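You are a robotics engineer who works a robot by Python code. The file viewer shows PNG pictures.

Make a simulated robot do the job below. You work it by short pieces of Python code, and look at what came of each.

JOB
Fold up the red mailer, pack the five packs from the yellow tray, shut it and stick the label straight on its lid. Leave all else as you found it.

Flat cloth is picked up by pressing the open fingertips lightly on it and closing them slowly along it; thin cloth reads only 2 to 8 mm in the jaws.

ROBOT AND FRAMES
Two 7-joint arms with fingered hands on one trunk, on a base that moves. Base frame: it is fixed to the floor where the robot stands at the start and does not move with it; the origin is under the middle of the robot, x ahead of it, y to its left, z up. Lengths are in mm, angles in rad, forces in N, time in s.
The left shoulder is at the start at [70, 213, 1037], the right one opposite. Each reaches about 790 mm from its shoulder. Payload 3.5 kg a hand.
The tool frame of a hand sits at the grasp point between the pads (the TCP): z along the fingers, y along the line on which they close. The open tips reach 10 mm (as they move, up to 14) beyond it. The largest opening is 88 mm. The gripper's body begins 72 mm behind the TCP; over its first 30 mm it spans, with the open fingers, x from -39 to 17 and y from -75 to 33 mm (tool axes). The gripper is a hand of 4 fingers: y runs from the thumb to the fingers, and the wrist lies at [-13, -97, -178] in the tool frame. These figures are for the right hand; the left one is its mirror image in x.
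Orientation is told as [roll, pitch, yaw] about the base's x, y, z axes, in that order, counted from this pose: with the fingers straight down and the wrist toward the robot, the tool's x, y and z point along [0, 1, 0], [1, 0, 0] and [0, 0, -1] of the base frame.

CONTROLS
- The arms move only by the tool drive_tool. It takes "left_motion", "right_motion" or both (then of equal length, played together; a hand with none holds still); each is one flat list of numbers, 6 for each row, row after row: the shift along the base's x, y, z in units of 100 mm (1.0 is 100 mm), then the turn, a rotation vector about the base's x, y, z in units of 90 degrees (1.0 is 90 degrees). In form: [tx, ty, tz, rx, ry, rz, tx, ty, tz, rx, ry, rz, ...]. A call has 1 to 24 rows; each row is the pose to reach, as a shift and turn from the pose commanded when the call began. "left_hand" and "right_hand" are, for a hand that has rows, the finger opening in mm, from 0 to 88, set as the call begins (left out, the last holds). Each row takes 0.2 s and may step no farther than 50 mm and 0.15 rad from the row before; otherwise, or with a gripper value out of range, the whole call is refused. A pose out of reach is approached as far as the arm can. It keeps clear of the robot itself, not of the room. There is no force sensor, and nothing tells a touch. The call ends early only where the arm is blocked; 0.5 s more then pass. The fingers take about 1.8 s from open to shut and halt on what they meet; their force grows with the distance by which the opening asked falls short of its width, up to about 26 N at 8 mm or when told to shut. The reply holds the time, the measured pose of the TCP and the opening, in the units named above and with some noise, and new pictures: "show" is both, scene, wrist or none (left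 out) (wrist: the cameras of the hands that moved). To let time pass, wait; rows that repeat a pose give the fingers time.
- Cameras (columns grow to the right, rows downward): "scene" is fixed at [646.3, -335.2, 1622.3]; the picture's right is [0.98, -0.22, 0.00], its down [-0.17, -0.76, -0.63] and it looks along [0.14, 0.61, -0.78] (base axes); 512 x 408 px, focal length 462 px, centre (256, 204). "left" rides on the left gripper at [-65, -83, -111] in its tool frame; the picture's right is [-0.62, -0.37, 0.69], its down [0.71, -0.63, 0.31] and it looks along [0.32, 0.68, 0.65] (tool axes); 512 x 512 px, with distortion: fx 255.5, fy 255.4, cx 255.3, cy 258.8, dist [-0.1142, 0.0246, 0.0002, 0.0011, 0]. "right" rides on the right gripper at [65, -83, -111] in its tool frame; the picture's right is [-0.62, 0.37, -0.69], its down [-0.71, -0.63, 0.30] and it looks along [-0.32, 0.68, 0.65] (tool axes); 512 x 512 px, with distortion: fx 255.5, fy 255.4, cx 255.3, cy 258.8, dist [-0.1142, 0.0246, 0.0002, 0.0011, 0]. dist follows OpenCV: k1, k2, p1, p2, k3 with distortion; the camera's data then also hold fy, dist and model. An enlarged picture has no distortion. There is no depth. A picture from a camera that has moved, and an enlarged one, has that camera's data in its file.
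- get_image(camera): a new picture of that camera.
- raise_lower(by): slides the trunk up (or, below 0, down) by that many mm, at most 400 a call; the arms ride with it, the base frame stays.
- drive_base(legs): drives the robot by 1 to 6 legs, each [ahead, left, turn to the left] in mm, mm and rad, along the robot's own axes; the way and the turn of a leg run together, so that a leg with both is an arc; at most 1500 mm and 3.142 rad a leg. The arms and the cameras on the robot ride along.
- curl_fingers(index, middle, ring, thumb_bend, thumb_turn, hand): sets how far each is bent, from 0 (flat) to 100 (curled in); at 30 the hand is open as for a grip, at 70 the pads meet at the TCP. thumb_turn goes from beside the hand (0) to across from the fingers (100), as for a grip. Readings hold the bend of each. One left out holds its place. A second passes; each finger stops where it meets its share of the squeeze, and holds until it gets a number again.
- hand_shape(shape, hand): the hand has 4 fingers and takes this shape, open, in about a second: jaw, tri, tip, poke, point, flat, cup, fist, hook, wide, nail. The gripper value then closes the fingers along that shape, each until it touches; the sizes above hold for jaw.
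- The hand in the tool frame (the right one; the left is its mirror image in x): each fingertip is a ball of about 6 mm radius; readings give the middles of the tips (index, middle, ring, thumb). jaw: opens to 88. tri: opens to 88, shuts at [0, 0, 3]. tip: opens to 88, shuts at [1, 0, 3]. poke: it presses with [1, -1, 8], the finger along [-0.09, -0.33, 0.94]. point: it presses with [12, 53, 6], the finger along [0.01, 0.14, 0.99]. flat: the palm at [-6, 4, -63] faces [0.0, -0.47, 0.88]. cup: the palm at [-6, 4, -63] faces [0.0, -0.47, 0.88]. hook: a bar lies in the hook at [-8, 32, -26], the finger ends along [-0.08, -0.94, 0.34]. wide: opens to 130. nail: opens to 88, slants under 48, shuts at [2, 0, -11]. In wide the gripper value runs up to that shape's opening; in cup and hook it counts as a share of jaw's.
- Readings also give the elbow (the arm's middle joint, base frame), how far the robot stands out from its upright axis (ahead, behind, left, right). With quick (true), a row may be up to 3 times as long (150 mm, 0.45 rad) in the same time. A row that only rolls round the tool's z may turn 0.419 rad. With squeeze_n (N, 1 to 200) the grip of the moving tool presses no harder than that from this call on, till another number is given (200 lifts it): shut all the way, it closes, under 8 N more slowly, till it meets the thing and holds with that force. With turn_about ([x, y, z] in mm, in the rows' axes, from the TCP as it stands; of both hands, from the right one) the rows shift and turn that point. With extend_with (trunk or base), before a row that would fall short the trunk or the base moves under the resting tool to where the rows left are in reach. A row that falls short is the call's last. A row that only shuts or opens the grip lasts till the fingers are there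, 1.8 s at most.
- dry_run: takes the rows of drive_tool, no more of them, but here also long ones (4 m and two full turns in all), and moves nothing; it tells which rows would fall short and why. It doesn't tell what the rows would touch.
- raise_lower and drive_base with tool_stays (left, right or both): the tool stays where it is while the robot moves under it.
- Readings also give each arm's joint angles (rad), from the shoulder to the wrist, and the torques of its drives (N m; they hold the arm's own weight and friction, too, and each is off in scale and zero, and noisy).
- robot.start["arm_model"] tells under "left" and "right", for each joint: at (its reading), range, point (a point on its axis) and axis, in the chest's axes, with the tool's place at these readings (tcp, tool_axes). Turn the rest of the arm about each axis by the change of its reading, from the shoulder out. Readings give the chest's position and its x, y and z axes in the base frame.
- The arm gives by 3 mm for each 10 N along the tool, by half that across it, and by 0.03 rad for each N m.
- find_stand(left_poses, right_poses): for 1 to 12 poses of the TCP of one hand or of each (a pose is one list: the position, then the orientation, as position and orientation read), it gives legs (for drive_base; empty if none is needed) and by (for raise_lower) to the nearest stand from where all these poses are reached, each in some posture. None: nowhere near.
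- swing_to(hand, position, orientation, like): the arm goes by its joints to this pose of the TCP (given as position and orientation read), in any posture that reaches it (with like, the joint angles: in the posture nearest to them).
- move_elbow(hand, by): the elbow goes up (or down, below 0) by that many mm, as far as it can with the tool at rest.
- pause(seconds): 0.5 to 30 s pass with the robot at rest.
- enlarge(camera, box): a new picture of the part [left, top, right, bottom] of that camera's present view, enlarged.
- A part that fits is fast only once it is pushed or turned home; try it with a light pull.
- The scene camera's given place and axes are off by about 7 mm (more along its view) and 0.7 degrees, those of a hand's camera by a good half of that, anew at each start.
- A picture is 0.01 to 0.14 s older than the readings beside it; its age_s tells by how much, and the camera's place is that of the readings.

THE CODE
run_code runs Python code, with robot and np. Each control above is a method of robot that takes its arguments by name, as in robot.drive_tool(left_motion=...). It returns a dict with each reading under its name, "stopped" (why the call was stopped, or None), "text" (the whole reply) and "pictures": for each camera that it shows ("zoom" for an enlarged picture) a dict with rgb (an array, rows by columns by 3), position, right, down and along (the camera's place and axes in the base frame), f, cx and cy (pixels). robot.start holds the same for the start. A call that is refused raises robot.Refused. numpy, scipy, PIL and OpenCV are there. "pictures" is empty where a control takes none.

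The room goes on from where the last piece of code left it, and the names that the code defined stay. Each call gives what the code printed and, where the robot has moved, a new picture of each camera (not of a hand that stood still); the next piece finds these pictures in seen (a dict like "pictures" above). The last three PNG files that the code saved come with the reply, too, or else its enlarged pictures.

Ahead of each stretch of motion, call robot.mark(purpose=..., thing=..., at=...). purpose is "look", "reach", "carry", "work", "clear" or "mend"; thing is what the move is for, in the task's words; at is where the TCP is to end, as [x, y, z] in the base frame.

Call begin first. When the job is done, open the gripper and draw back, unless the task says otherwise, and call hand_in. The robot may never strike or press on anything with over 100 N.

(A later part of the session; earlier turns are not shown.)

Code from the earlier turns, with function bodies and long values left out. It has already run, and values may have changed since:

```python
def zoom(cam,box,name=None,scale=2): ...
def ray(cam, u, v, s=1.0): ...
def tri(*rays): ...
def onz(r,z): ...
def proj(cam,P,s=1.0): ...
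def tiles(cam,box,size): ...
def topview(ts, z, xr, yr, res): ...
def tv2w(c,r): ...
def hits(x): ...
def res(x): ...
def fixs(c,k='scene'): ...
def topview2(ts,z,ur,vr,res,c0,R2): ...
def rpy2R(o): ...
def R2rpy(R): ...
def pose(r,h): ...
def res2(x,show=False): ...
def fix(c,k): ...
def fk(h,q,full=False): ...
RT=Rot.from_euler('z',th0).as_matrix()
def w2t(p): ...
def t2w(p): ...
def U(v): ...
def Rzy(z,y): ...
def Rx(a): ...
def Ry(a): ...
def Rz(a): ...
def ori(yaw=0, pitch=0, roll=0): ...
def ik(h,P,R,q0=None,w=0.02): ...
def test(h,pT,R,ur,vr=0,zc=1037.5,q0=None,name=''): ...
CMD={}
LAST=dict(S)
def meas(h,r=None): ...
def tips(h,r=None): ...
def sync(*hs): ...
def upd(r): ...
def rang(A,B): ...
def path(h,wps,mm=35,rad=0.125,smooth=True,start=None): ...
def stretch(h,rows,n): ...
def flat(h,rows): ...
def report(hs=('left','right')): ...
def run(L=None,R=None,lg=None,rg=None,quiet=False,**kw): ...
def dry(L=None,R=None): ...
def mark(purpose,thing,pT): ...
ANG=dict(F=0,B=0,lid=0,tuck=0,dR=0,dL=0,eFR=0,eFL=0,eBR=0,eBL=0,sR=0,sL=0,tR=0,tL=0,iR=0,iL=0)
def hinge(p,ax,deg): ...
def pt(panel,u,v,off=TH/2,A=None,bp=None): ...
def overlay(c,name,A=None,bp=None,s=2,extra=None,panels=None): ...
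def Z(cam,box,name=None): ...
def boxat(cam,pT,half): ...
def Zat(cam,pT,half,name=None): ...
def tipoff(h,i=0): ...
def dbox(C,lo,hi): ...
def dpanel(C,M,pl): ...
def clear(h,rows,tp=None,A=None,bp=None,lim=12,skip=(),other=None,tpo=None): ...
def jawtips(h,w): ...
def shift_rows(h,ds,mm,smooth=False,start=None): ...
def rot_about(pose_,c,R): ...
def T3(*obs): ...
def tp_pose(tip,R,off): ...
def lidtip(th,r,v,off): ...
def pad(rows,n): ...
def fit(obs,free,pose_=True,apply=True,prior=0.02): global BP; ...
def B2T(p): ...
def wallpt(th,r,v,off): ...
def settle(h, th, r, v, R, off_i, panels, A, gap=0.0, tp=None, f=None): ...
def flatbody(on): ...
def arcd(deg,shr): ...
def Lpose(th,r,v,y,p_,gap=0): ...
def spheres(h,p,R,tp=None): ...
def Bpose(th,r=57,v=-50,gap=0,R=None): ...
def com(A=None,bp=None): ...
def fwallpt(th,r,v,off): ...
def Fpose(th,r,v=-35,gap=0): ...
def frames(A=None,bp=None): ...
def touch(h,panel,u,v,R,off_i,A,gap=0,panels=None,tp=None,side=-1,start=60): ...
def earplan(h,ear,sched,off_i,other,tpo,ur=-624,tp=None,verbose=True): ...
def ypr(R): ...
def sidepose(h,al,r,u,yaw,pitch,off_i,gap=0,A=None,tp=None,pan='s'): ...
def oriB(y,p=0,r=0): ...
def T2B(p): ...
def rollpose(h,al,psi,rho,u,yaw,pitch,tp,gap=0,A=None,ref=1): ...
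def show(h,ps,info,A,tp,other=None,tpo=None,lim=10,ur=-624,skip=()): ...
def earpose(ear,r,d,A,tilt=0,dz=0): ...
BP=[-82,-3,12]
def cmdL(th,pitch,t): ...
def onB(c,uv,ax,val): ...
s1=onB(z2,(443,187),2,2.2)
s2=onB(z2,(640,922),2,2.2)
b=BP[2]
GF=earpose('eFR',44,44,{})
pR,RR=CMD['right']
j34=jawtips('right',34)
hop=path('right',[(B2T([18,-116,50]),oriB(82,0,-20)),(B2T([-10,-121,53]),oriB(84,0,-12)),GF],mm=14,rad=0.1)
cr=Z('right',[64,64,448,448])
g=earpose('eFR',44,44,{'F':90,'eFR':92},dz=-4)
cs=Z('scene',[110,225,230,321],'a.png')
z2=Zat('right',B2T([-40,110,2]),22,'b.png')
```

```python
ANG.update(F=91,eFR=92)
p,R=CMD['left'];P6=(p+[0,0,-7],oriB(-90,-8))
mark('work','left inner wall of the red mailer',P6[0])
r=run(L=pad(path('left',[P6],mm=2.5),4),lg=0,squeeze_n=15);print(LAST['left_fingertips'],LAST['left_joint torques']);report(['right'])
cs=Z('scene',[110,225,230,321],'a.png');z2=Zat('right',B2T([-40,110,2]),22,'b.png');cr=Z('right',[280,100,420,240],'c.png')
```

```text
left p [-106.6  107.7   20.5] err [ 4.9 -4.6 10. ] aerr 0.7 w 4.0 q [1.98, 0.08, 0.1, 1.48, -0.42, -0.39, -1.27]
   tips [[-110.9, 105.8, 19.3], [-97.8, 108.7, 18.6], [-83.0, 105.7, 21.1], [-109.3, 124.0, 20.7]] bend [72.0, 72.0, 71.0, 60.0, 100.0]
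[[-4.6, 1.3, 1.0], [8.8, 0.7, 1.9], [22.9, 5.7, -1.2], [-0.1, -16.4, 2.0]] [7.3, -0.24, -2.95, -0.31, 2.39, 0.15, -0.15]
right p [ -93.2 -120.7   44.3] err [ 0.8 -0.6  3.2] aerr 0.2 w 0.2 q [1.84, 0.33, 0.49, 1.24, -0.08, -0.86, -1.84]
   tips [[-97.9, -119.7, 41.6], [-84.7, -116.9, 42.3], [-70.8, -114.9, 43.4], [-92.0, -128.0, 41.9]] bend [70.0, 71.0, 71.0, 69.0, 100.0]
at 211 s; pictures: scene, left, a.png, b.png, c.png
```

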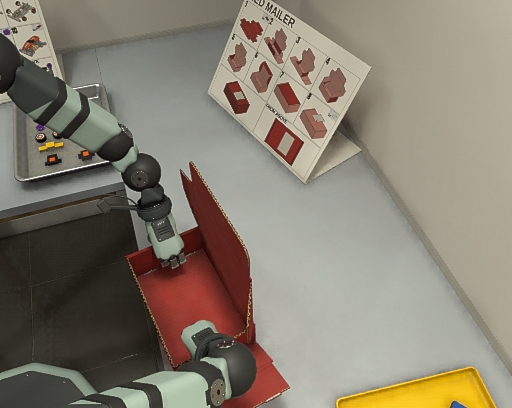

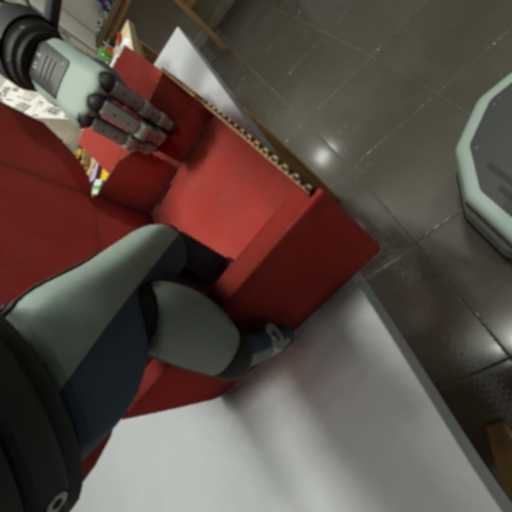

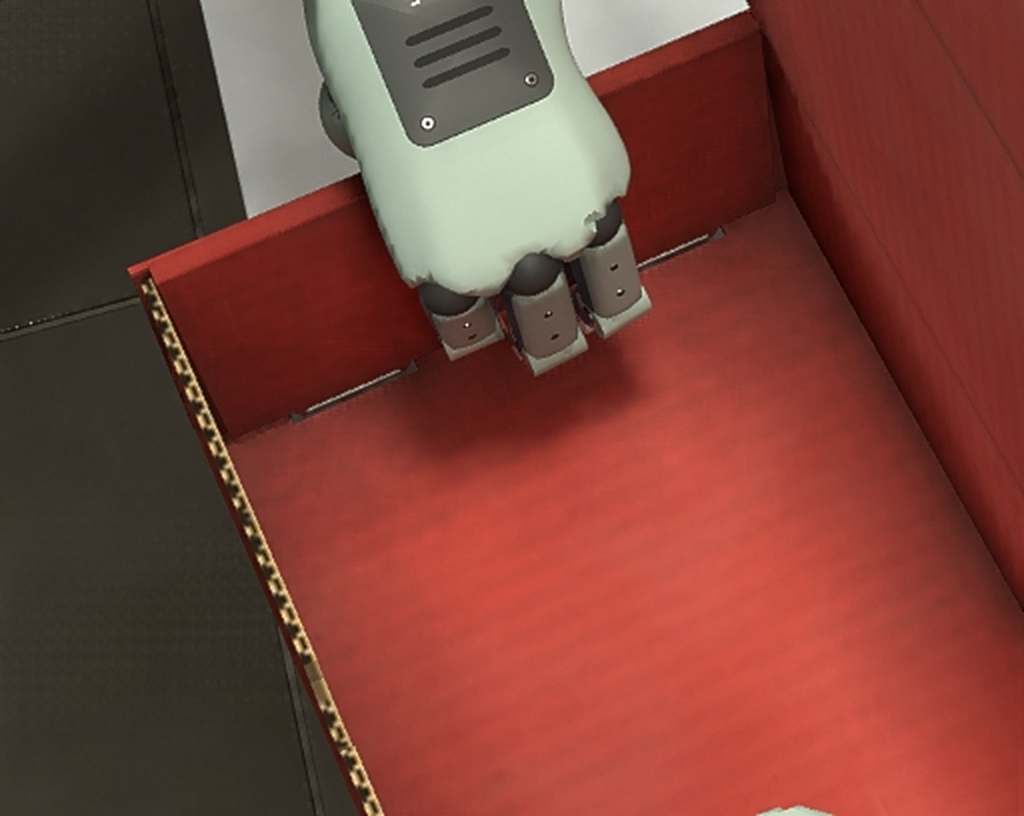

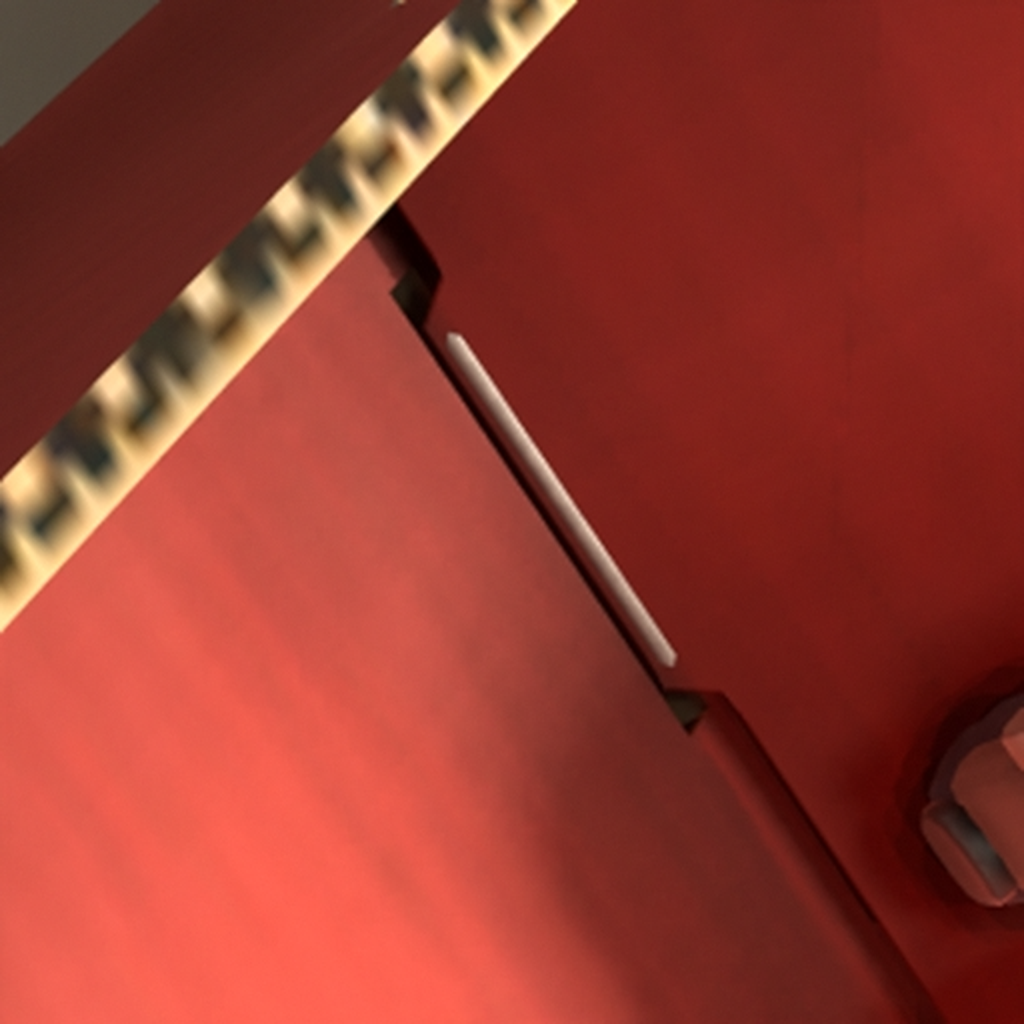

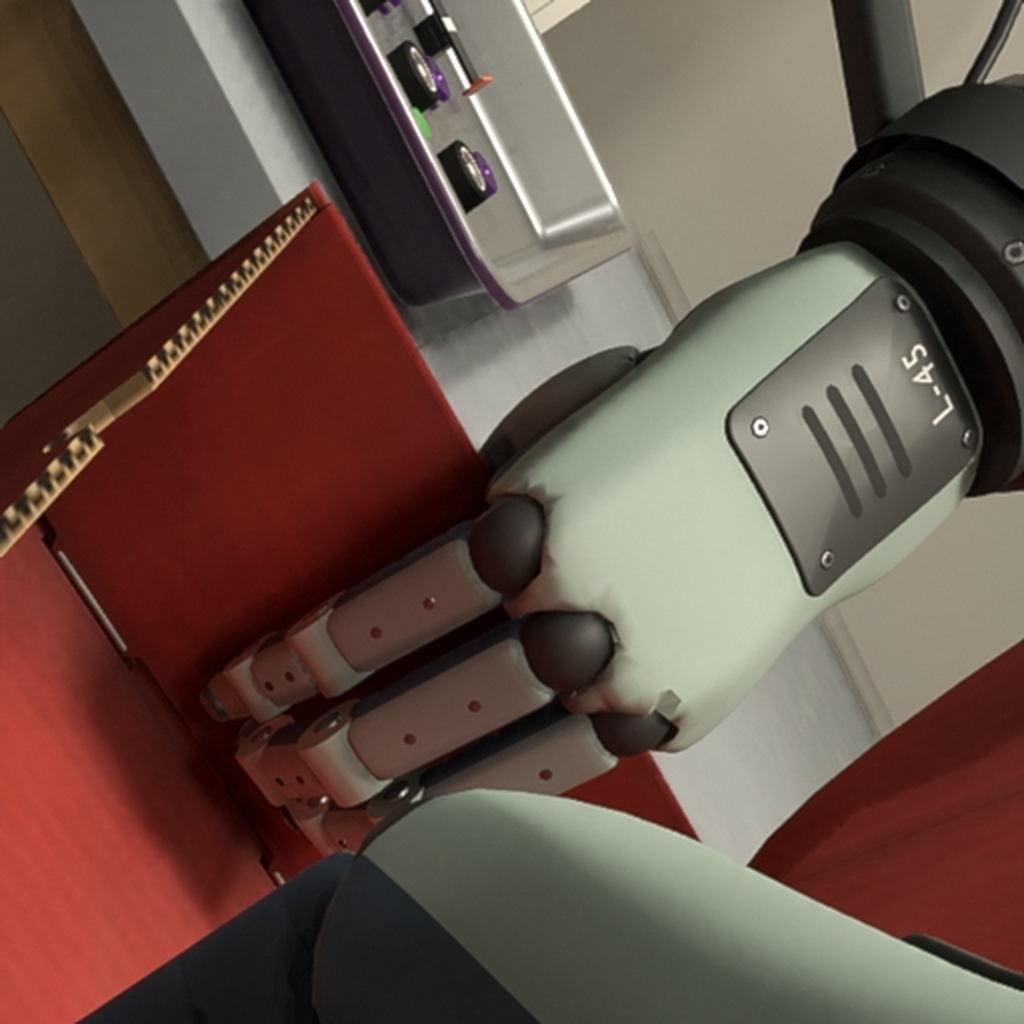

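```python
p,R=CMD['left'];Pa=(p+Rz(b)@[0,1,2],oriB(-90,11));Pb=(p+Rz(b)@[0,1.5,-4],oriB(-90,11))
mark('work','left inner wall of the red mailer',Pb[0])
r=run(L=path('left',[Pa,Pb],mm=2.5,rad=0.08),lg=0,squeeze_n=15);print(LAST['left_fingertips'],LAST['left_joint torques']);report(['right'])
cs=Z('scene',[110,225,230,321],'a.png');z2=Zat('right',B2T([-40,110,2]),22,'b.png');cl=Z('left',[128,128,448,448],'c.png')
```

```text
left p [-108.3  111.6   19.7] err [ 3.4 -2.2 13.2] aerr 0.9 w 4.4 q [1.85, 0.32, 0.15, 1.44, -0.67, -0.39, -1.4]
   tips [[-112.3, 106.0, 17.2], [-97.5, 108.2, 15.9], [-84.7, 109.1, 21.6], [-110.1, 123.4, 16.7]] bend [70.0, 70.0, 70.0, 61.0, 100.0]
[[-4.9, 4.3, 3.3], [10.1, 4.3, 4.9], [22.9, 6.6, -0.3], [0.2, -12.2, 0.6]] [5.0, -1.55, -3.28, -1.06, 3.59, 0.19, -0.17]
right p [ -92.9 -119.3   42.7] err [1.2 0.8 1.6] aerr 0.2 w 0.2 q [1.84, 0.33, 0.49, 1.24, -0.08, -0.86, -1.84]
   tips [[-97.6, -118.4, 40.0], [-84.3, -115.6, 40.7], [-69.4, -113.7, 42.5], [-91.6, -126.6, 40.3]] bend [70.0, 71.0, 71.0, 69.0, 100.0]
at 213 s; pictures: scene, left, a.png, b.png, c.png
```

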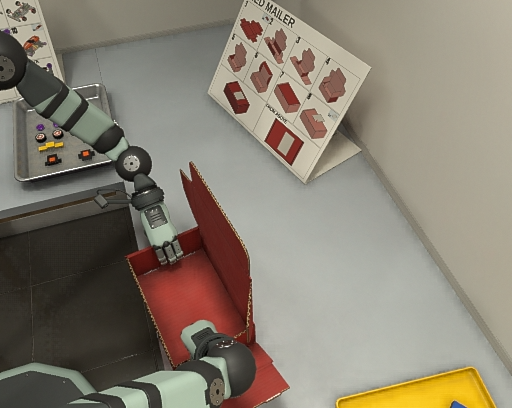

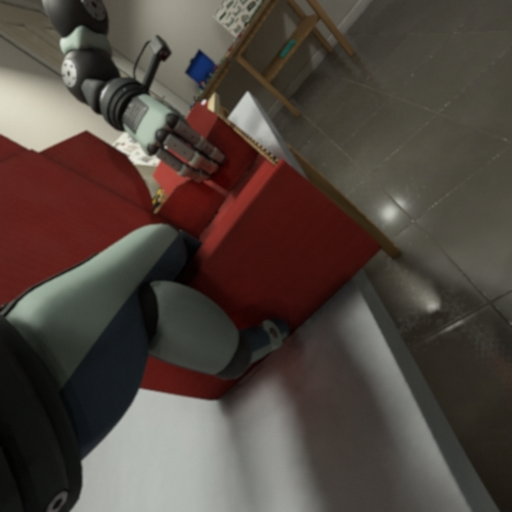

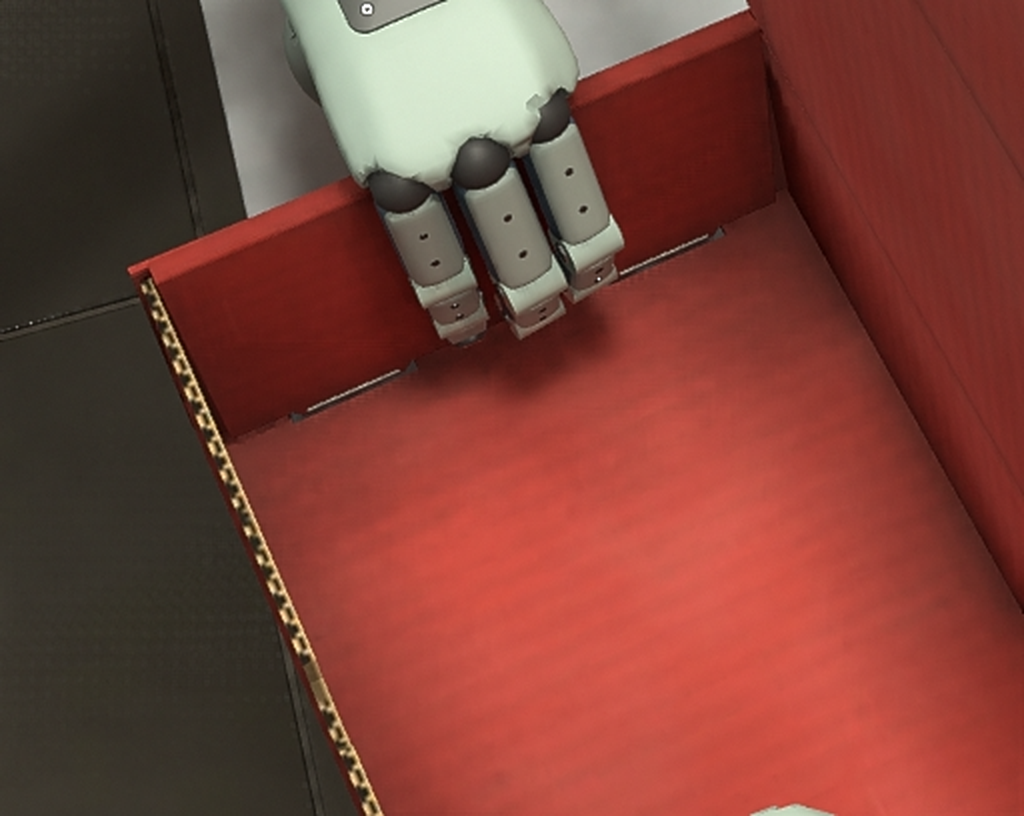

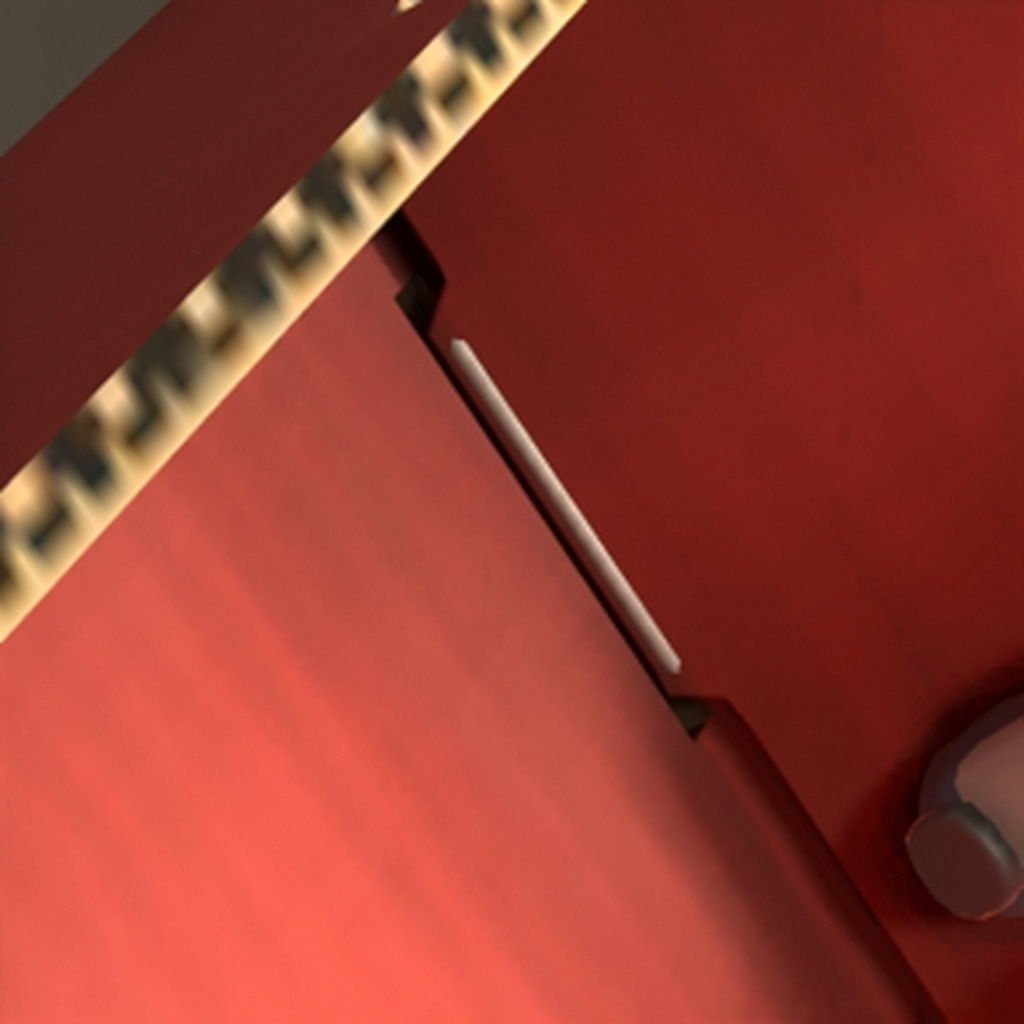

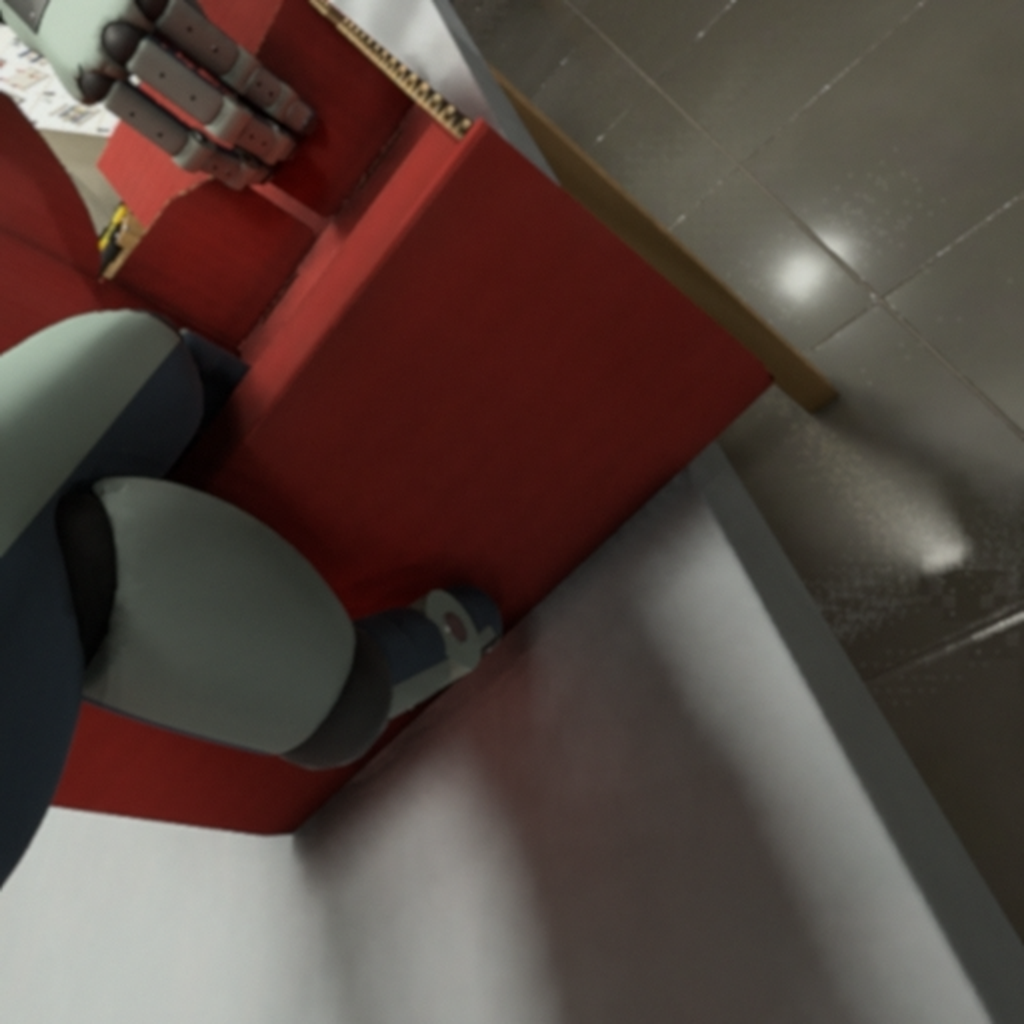

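```python
print(r['text'])
z1=Zat('scene',B2T([-42,114,2]),14,'a.png');z3=Zat('scene',B2T([70,116,74]),20,'b.png');z4=Zat('left',B2T([-72,118,74]),30,'c.png')
```

```text
t: 213.0
left_position: [575.4, 189.1, 801.0]
left_orientation: [0.015, -0.196, -1.296]
left_gripper_width: 4.4
left_shape: jaw
left_bend: [70.0, 70.0, 70.0, 61.0, 100.0]
left_fingertips: [[-4.9, 4.3, 3.3], [10.1, 4.3, 4.9], [22.9, 6.6, -0.3], [0.2, -12.2, 0.6]]
left_joint angles: [1.848, 0.316, 0.147, 1.435, -0.674, -0.393, -1.4]
left_joint torques: [5.0, -1.55, -3.28, -1.06, 3.59, 0.19, -0.17]
left_elbow: [386.5, 357.7, 1182.4]
right_position: [616.5, -38.7, 824.0]
right_orientation: [0.001, 0.0, 1.89]
right_gripper_width: 0.2
right_shape: wide
right_bend: [70.0, 71.0, 71.0, 69.0, 100.0]
right_fingertips: [[4.4, 1.9, 2.7], [-9.1, 1.9, 2.0], [-24.1, 0.7, 0.2], [0.3, -7.4, 2.4]]
right_joint angles: [1.843, 0.332, 0.49, 1.241, -0.075, -0.862, -1.836]
right_joint torques: [12.01, -1.67, 3.35, -1.34, -0.42, -0.53, 0.14]
right_elbow: [453.9, -232.2, 1185.7]
left joints allow a turn about the tool's z of: [2.618, -3.491]
trunk travel left (down, up): [-696.0, 144.0]
robot x, y, heading: [74.4, 17.1, 0.112]
stands out: [610.0, 265.0, 361.0, 369.0]
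chest position: [73.6, 19.3, 1133.5]
chest axes: [[0.9937, 0.1121, -0.0003], [-0.1121, 0.9937, 0.0007], [0.0004, -0.0007, 1.0]]
at 213 s; pictures: a.png, b.png, c.png
```

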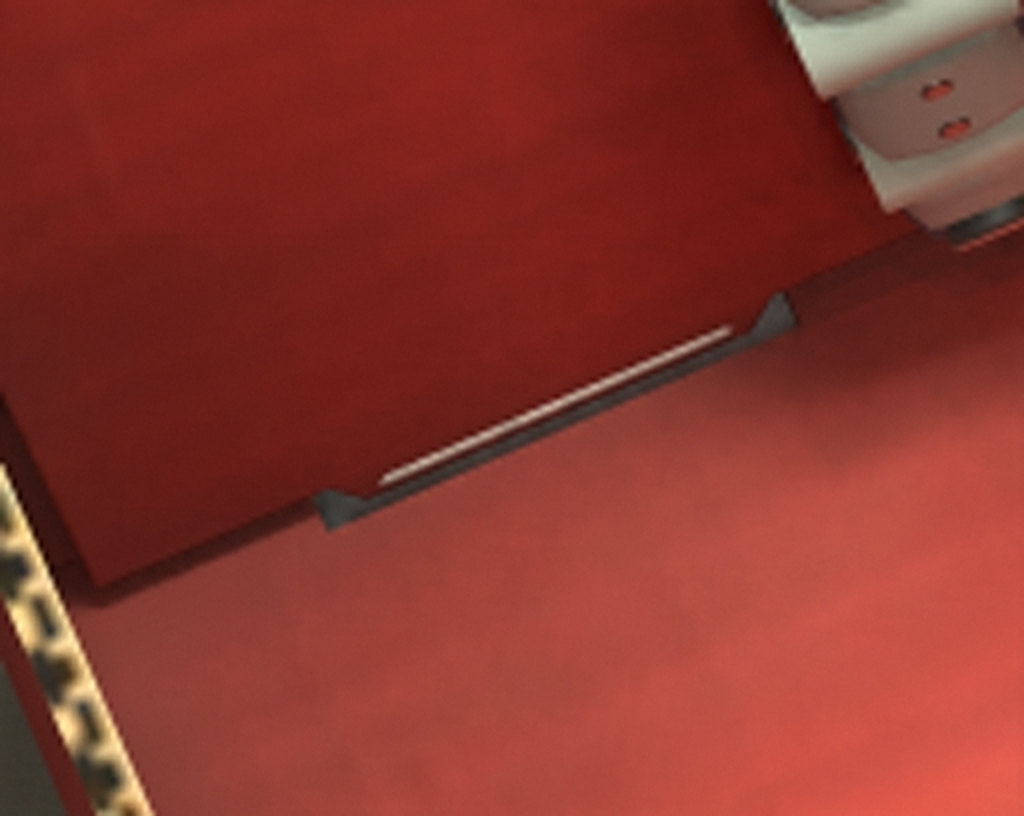

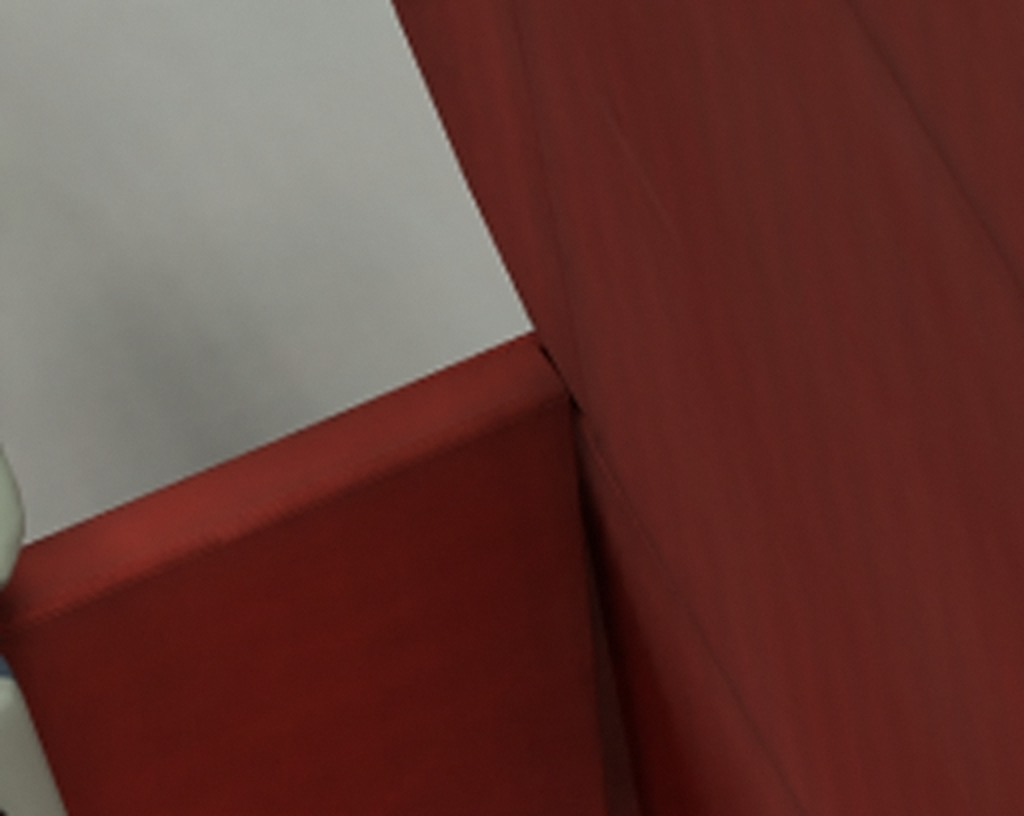

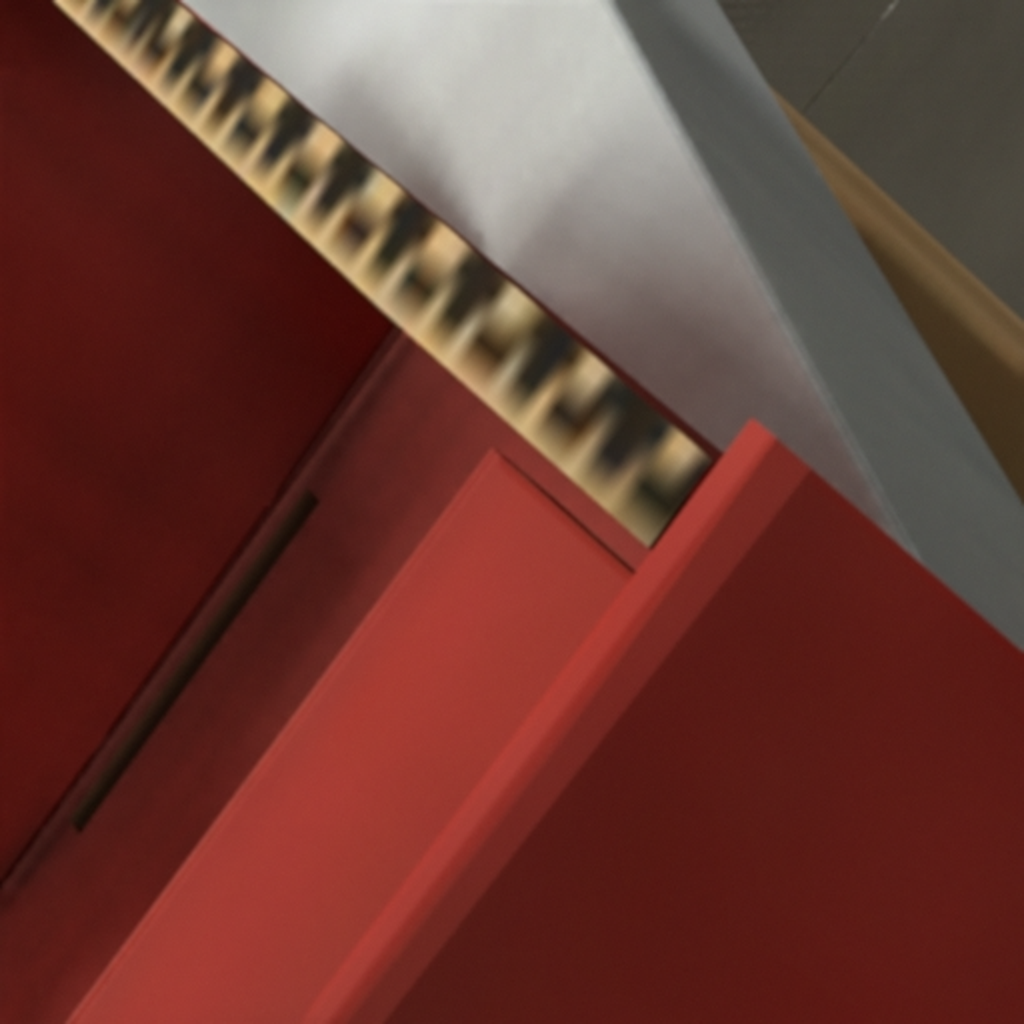

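```python
def force(h,q,dt):
    P,Rt,pts,axs=fk(h,np.array(q),True);J=np.array([np.r_[np.cross(a,(P-p)/1000),a] for p,a in zip(pts,axs)])
    w=np.linalg.lstsq(np.vstack([J,np.c_[np.zeros((3,3)),np.eye(3)*0.7]]),np.r_[-np.array(dt),0,0,0],rcond=None)[0]
    return w.round(1),J[:,2].round(3)
free=np.array([15.95,0.76,-0.43,-2.65,0.35,-0.33,0.02])
print(force('left',[1.98,0.08,0.1,1.48,-0.42,-0.39,-1.27],np.array([7.3,-0.24,-2.95,-0.31,2.39,0.15,-0.15])-free))
print(force('left',LAST['left_joint angles'],np.array(LAST['left_joint torques'])-free))
print(T2B(meas('left')[0]),[T2B(t).round(1) for t in tips('left')])
z5=Z('right',[300,150,400,250],'a.png');z6=Z('left',[170,230,290,350],'b.png')
```

```text
(array([-2.7,  1.1, 21.5, -0.1,  0.1, -0.1]), array([ 0.5,  0. ,  0.1, -0.2, -0.1,  0. ,  0. ]))
(array([-6.5,  6.9, 28.6,  0.3, -0.2,  0. ]), array([ 0.4,  0. ,  0.2, -0.1, -0.2,  0. ,  0. ]))
[ -7.4 115.1  19.7] [array([-12.3, 110.2,  17.2]), array([  2.7, 109.9,  15.9]), array([ 15.4, 108.6,  21.6]), array([ -7.1, 126.9,  16.7])]
at 213 s; pictures: a.png, b.png
```

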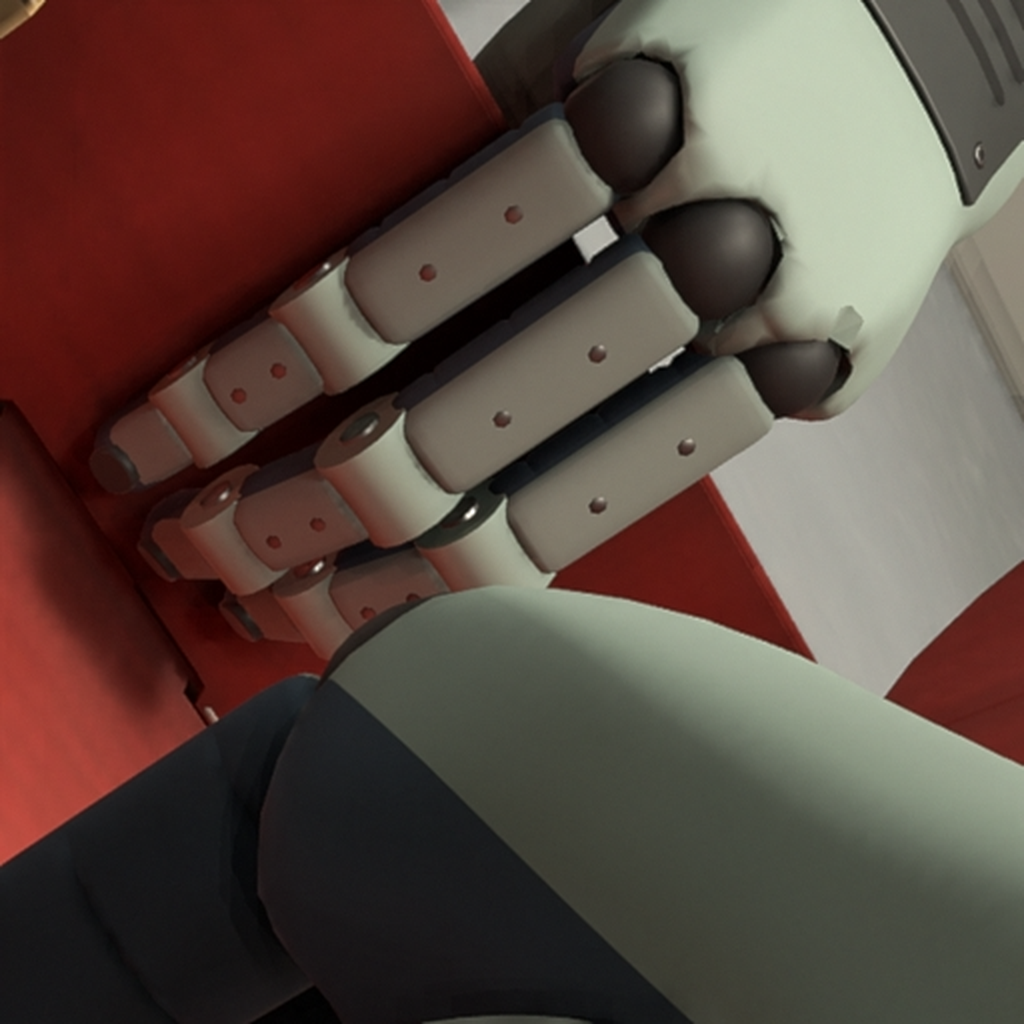

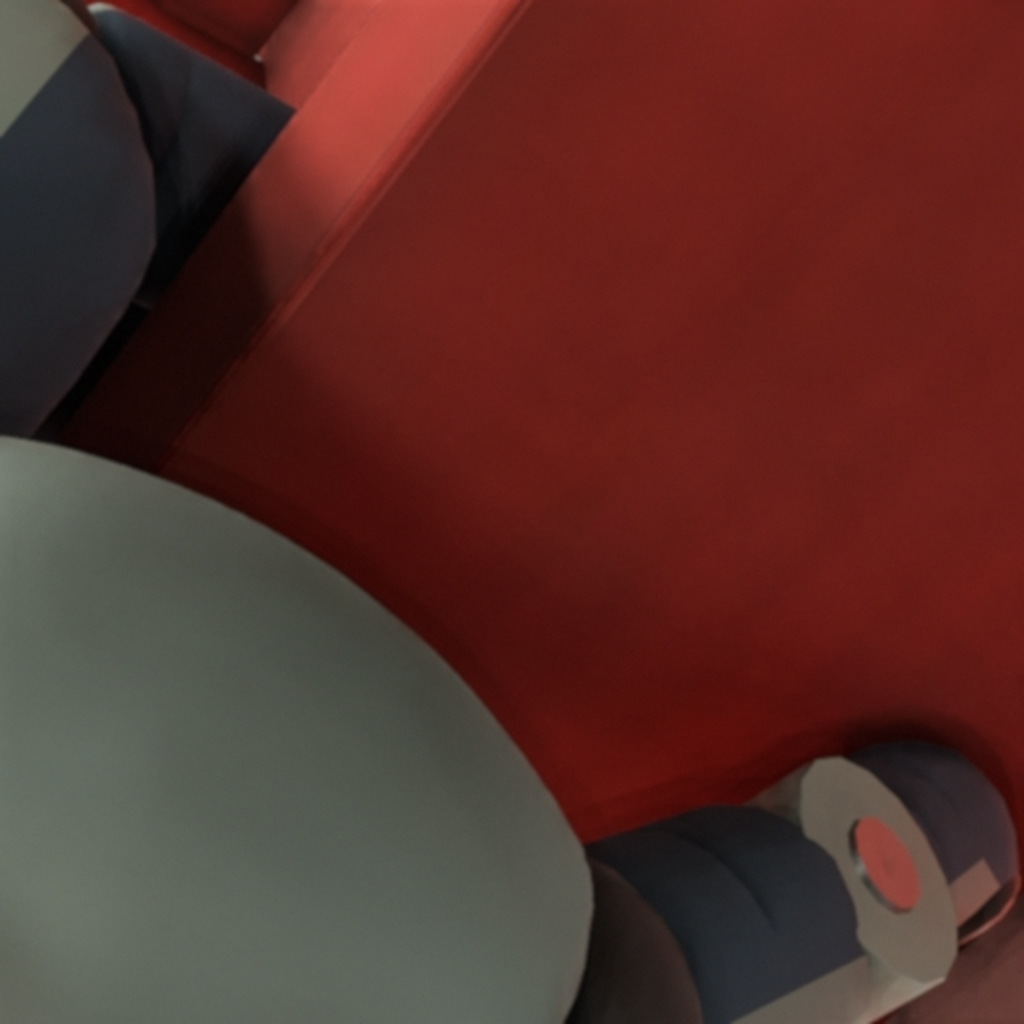

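```python
p,R=CMD['left'];Pc=(p+[0,0,-6],R)
mark('work','left inner wall of the red mailer',Pc[0])
r=run(L=pad(path('left',[Pc],mm=2),4),lg=0,squeeze_n=10);print(LAST['left_fingertips'],force('left',LAST['left_joint angles'],np.array(LAST['left_joint torques'])-free)[0])
z1=Zat('scene',B2T([-42,114,2]),14,'a.png');z2=Zat('right',B2T([-40,110,2]),22,'b.png');z6=Z('left',[170,230,290,350],'c.png')
```

```text
left p [-107.1  110.6   12.6] err [ 4.6 -3.2 12.1] aerr 0.9 w 5.3 q [1.83, 0.32, 0.15, 1.42, -0.68, -0.39, -1.4]
   tips [[-112.9, 105.6, 10.9], [-96.7, 108.0, 10.7], [-83.5, 108.1, 14.5], [-108.9, 122.3, 9.6]] bend [70.0, 70.0, 70.0, 61.0, 100.0]
[[-6.5, 3.6, 2.3], [9.8, 3.8, 2.8], [22.9, 6.6, -0.3], [0.2, -12.2, 0.6]] [-2.6  6.  24.3  0.2  0.  -0.1]
at 214 s; pictures: scene, left, a.png, b.png, c.png
```

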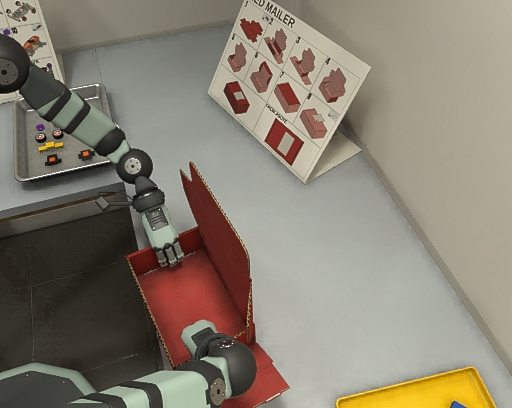

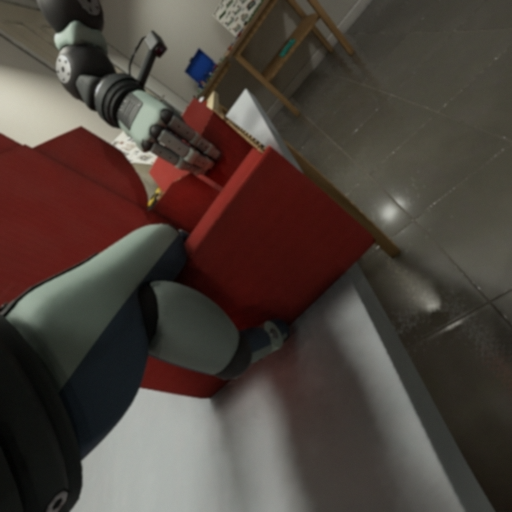

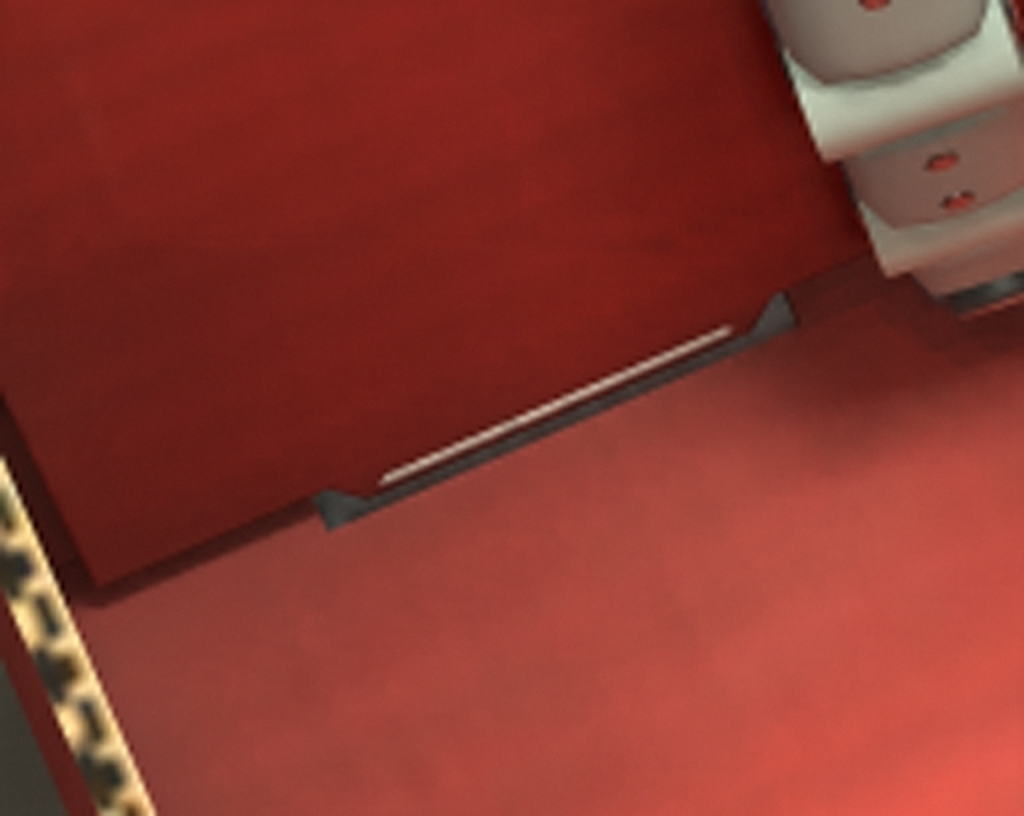

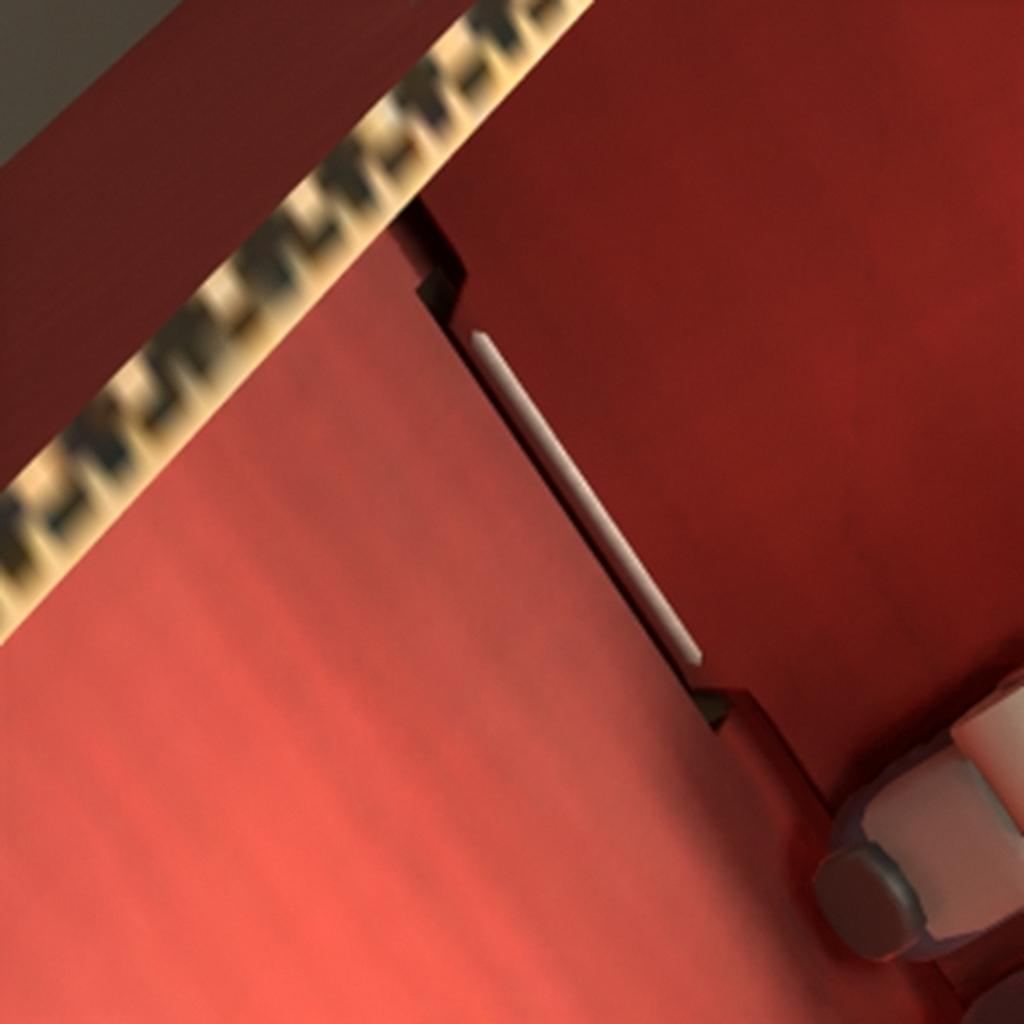

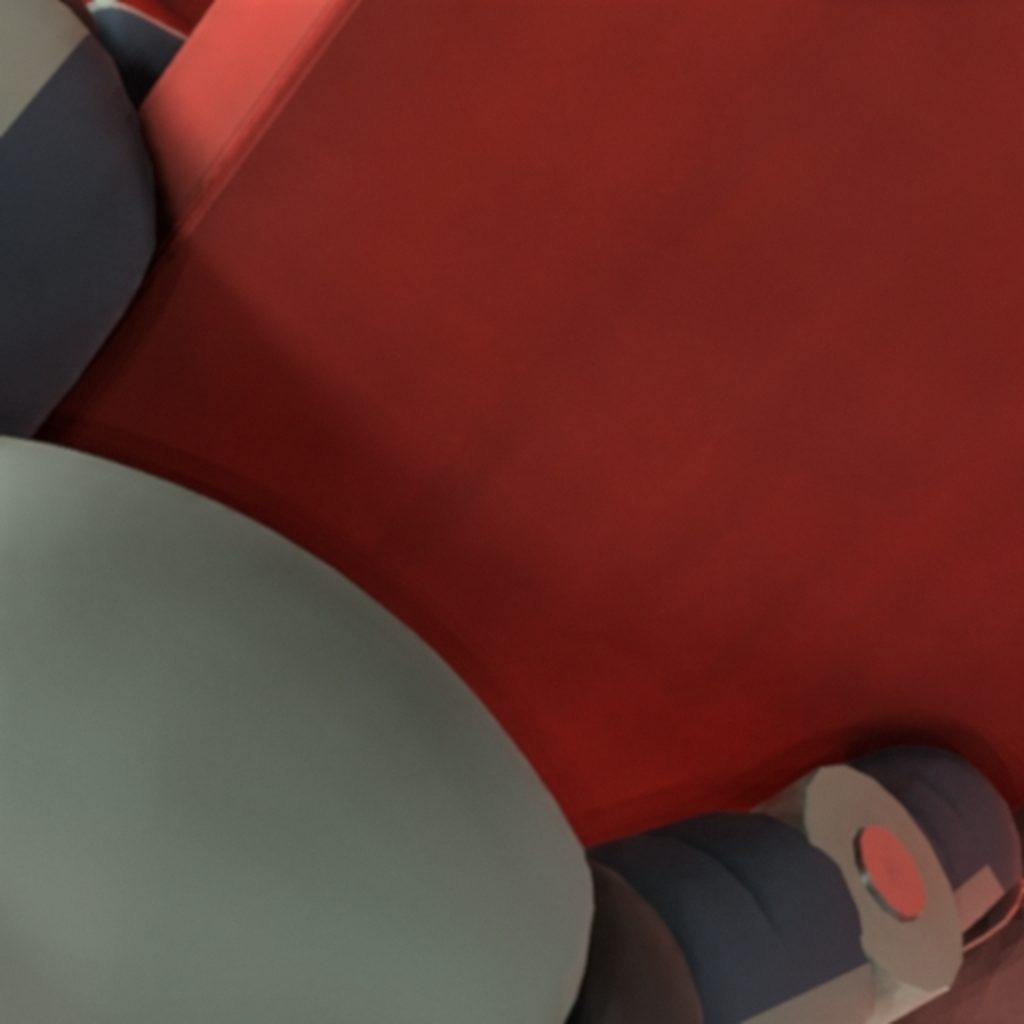

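```python
p,R=CMD['left'];Pd=(p+[0,0,-7],R)
mark('work','left inner wall of the red mailer',Pd[0])
r=run(L=pad(path('left',[Pd],mm=2.5),4));print(LAST['left_fingertips'],force('left',LAST['left_joint angles'],np.array(LAST['left_joint torques'])-free)[0])
z1=Zat('scene',B2T([-42,114,2]),14,'a.png');z2=Zat('right',B2T([-25,110,2]),26,'b.png');z6=Z('left',[170,230,290,350],'c.png')
```

```text
left p [-107.1  111.1   11. ] err [ 4.6 -2.7 17.5] aerr 1.1 w 5.6 q [1.82, 0.31, 0.15, 1.4, -0.68, -0.39, -1.4]
   tips [[-112.8, 106.1, 9.4], [-96.7, 108.5, 9.2], [-83.5, 108.5, 13.0], [-109.1, 123.6, 7.7]] bend [70.0, 70.0, 70.0, 61.0, 100.0]
[[-6.5, 3.6, 2.3], [9.8, 3.8, 2.8], [22.9, 6.6, -0.3], [0.0, -13.1, 0.7]] [-7.9  9.5 36.2  0.3 -0.2  0.1]
at 215 s; pictures: scene, a.png, b.png, c.png
```

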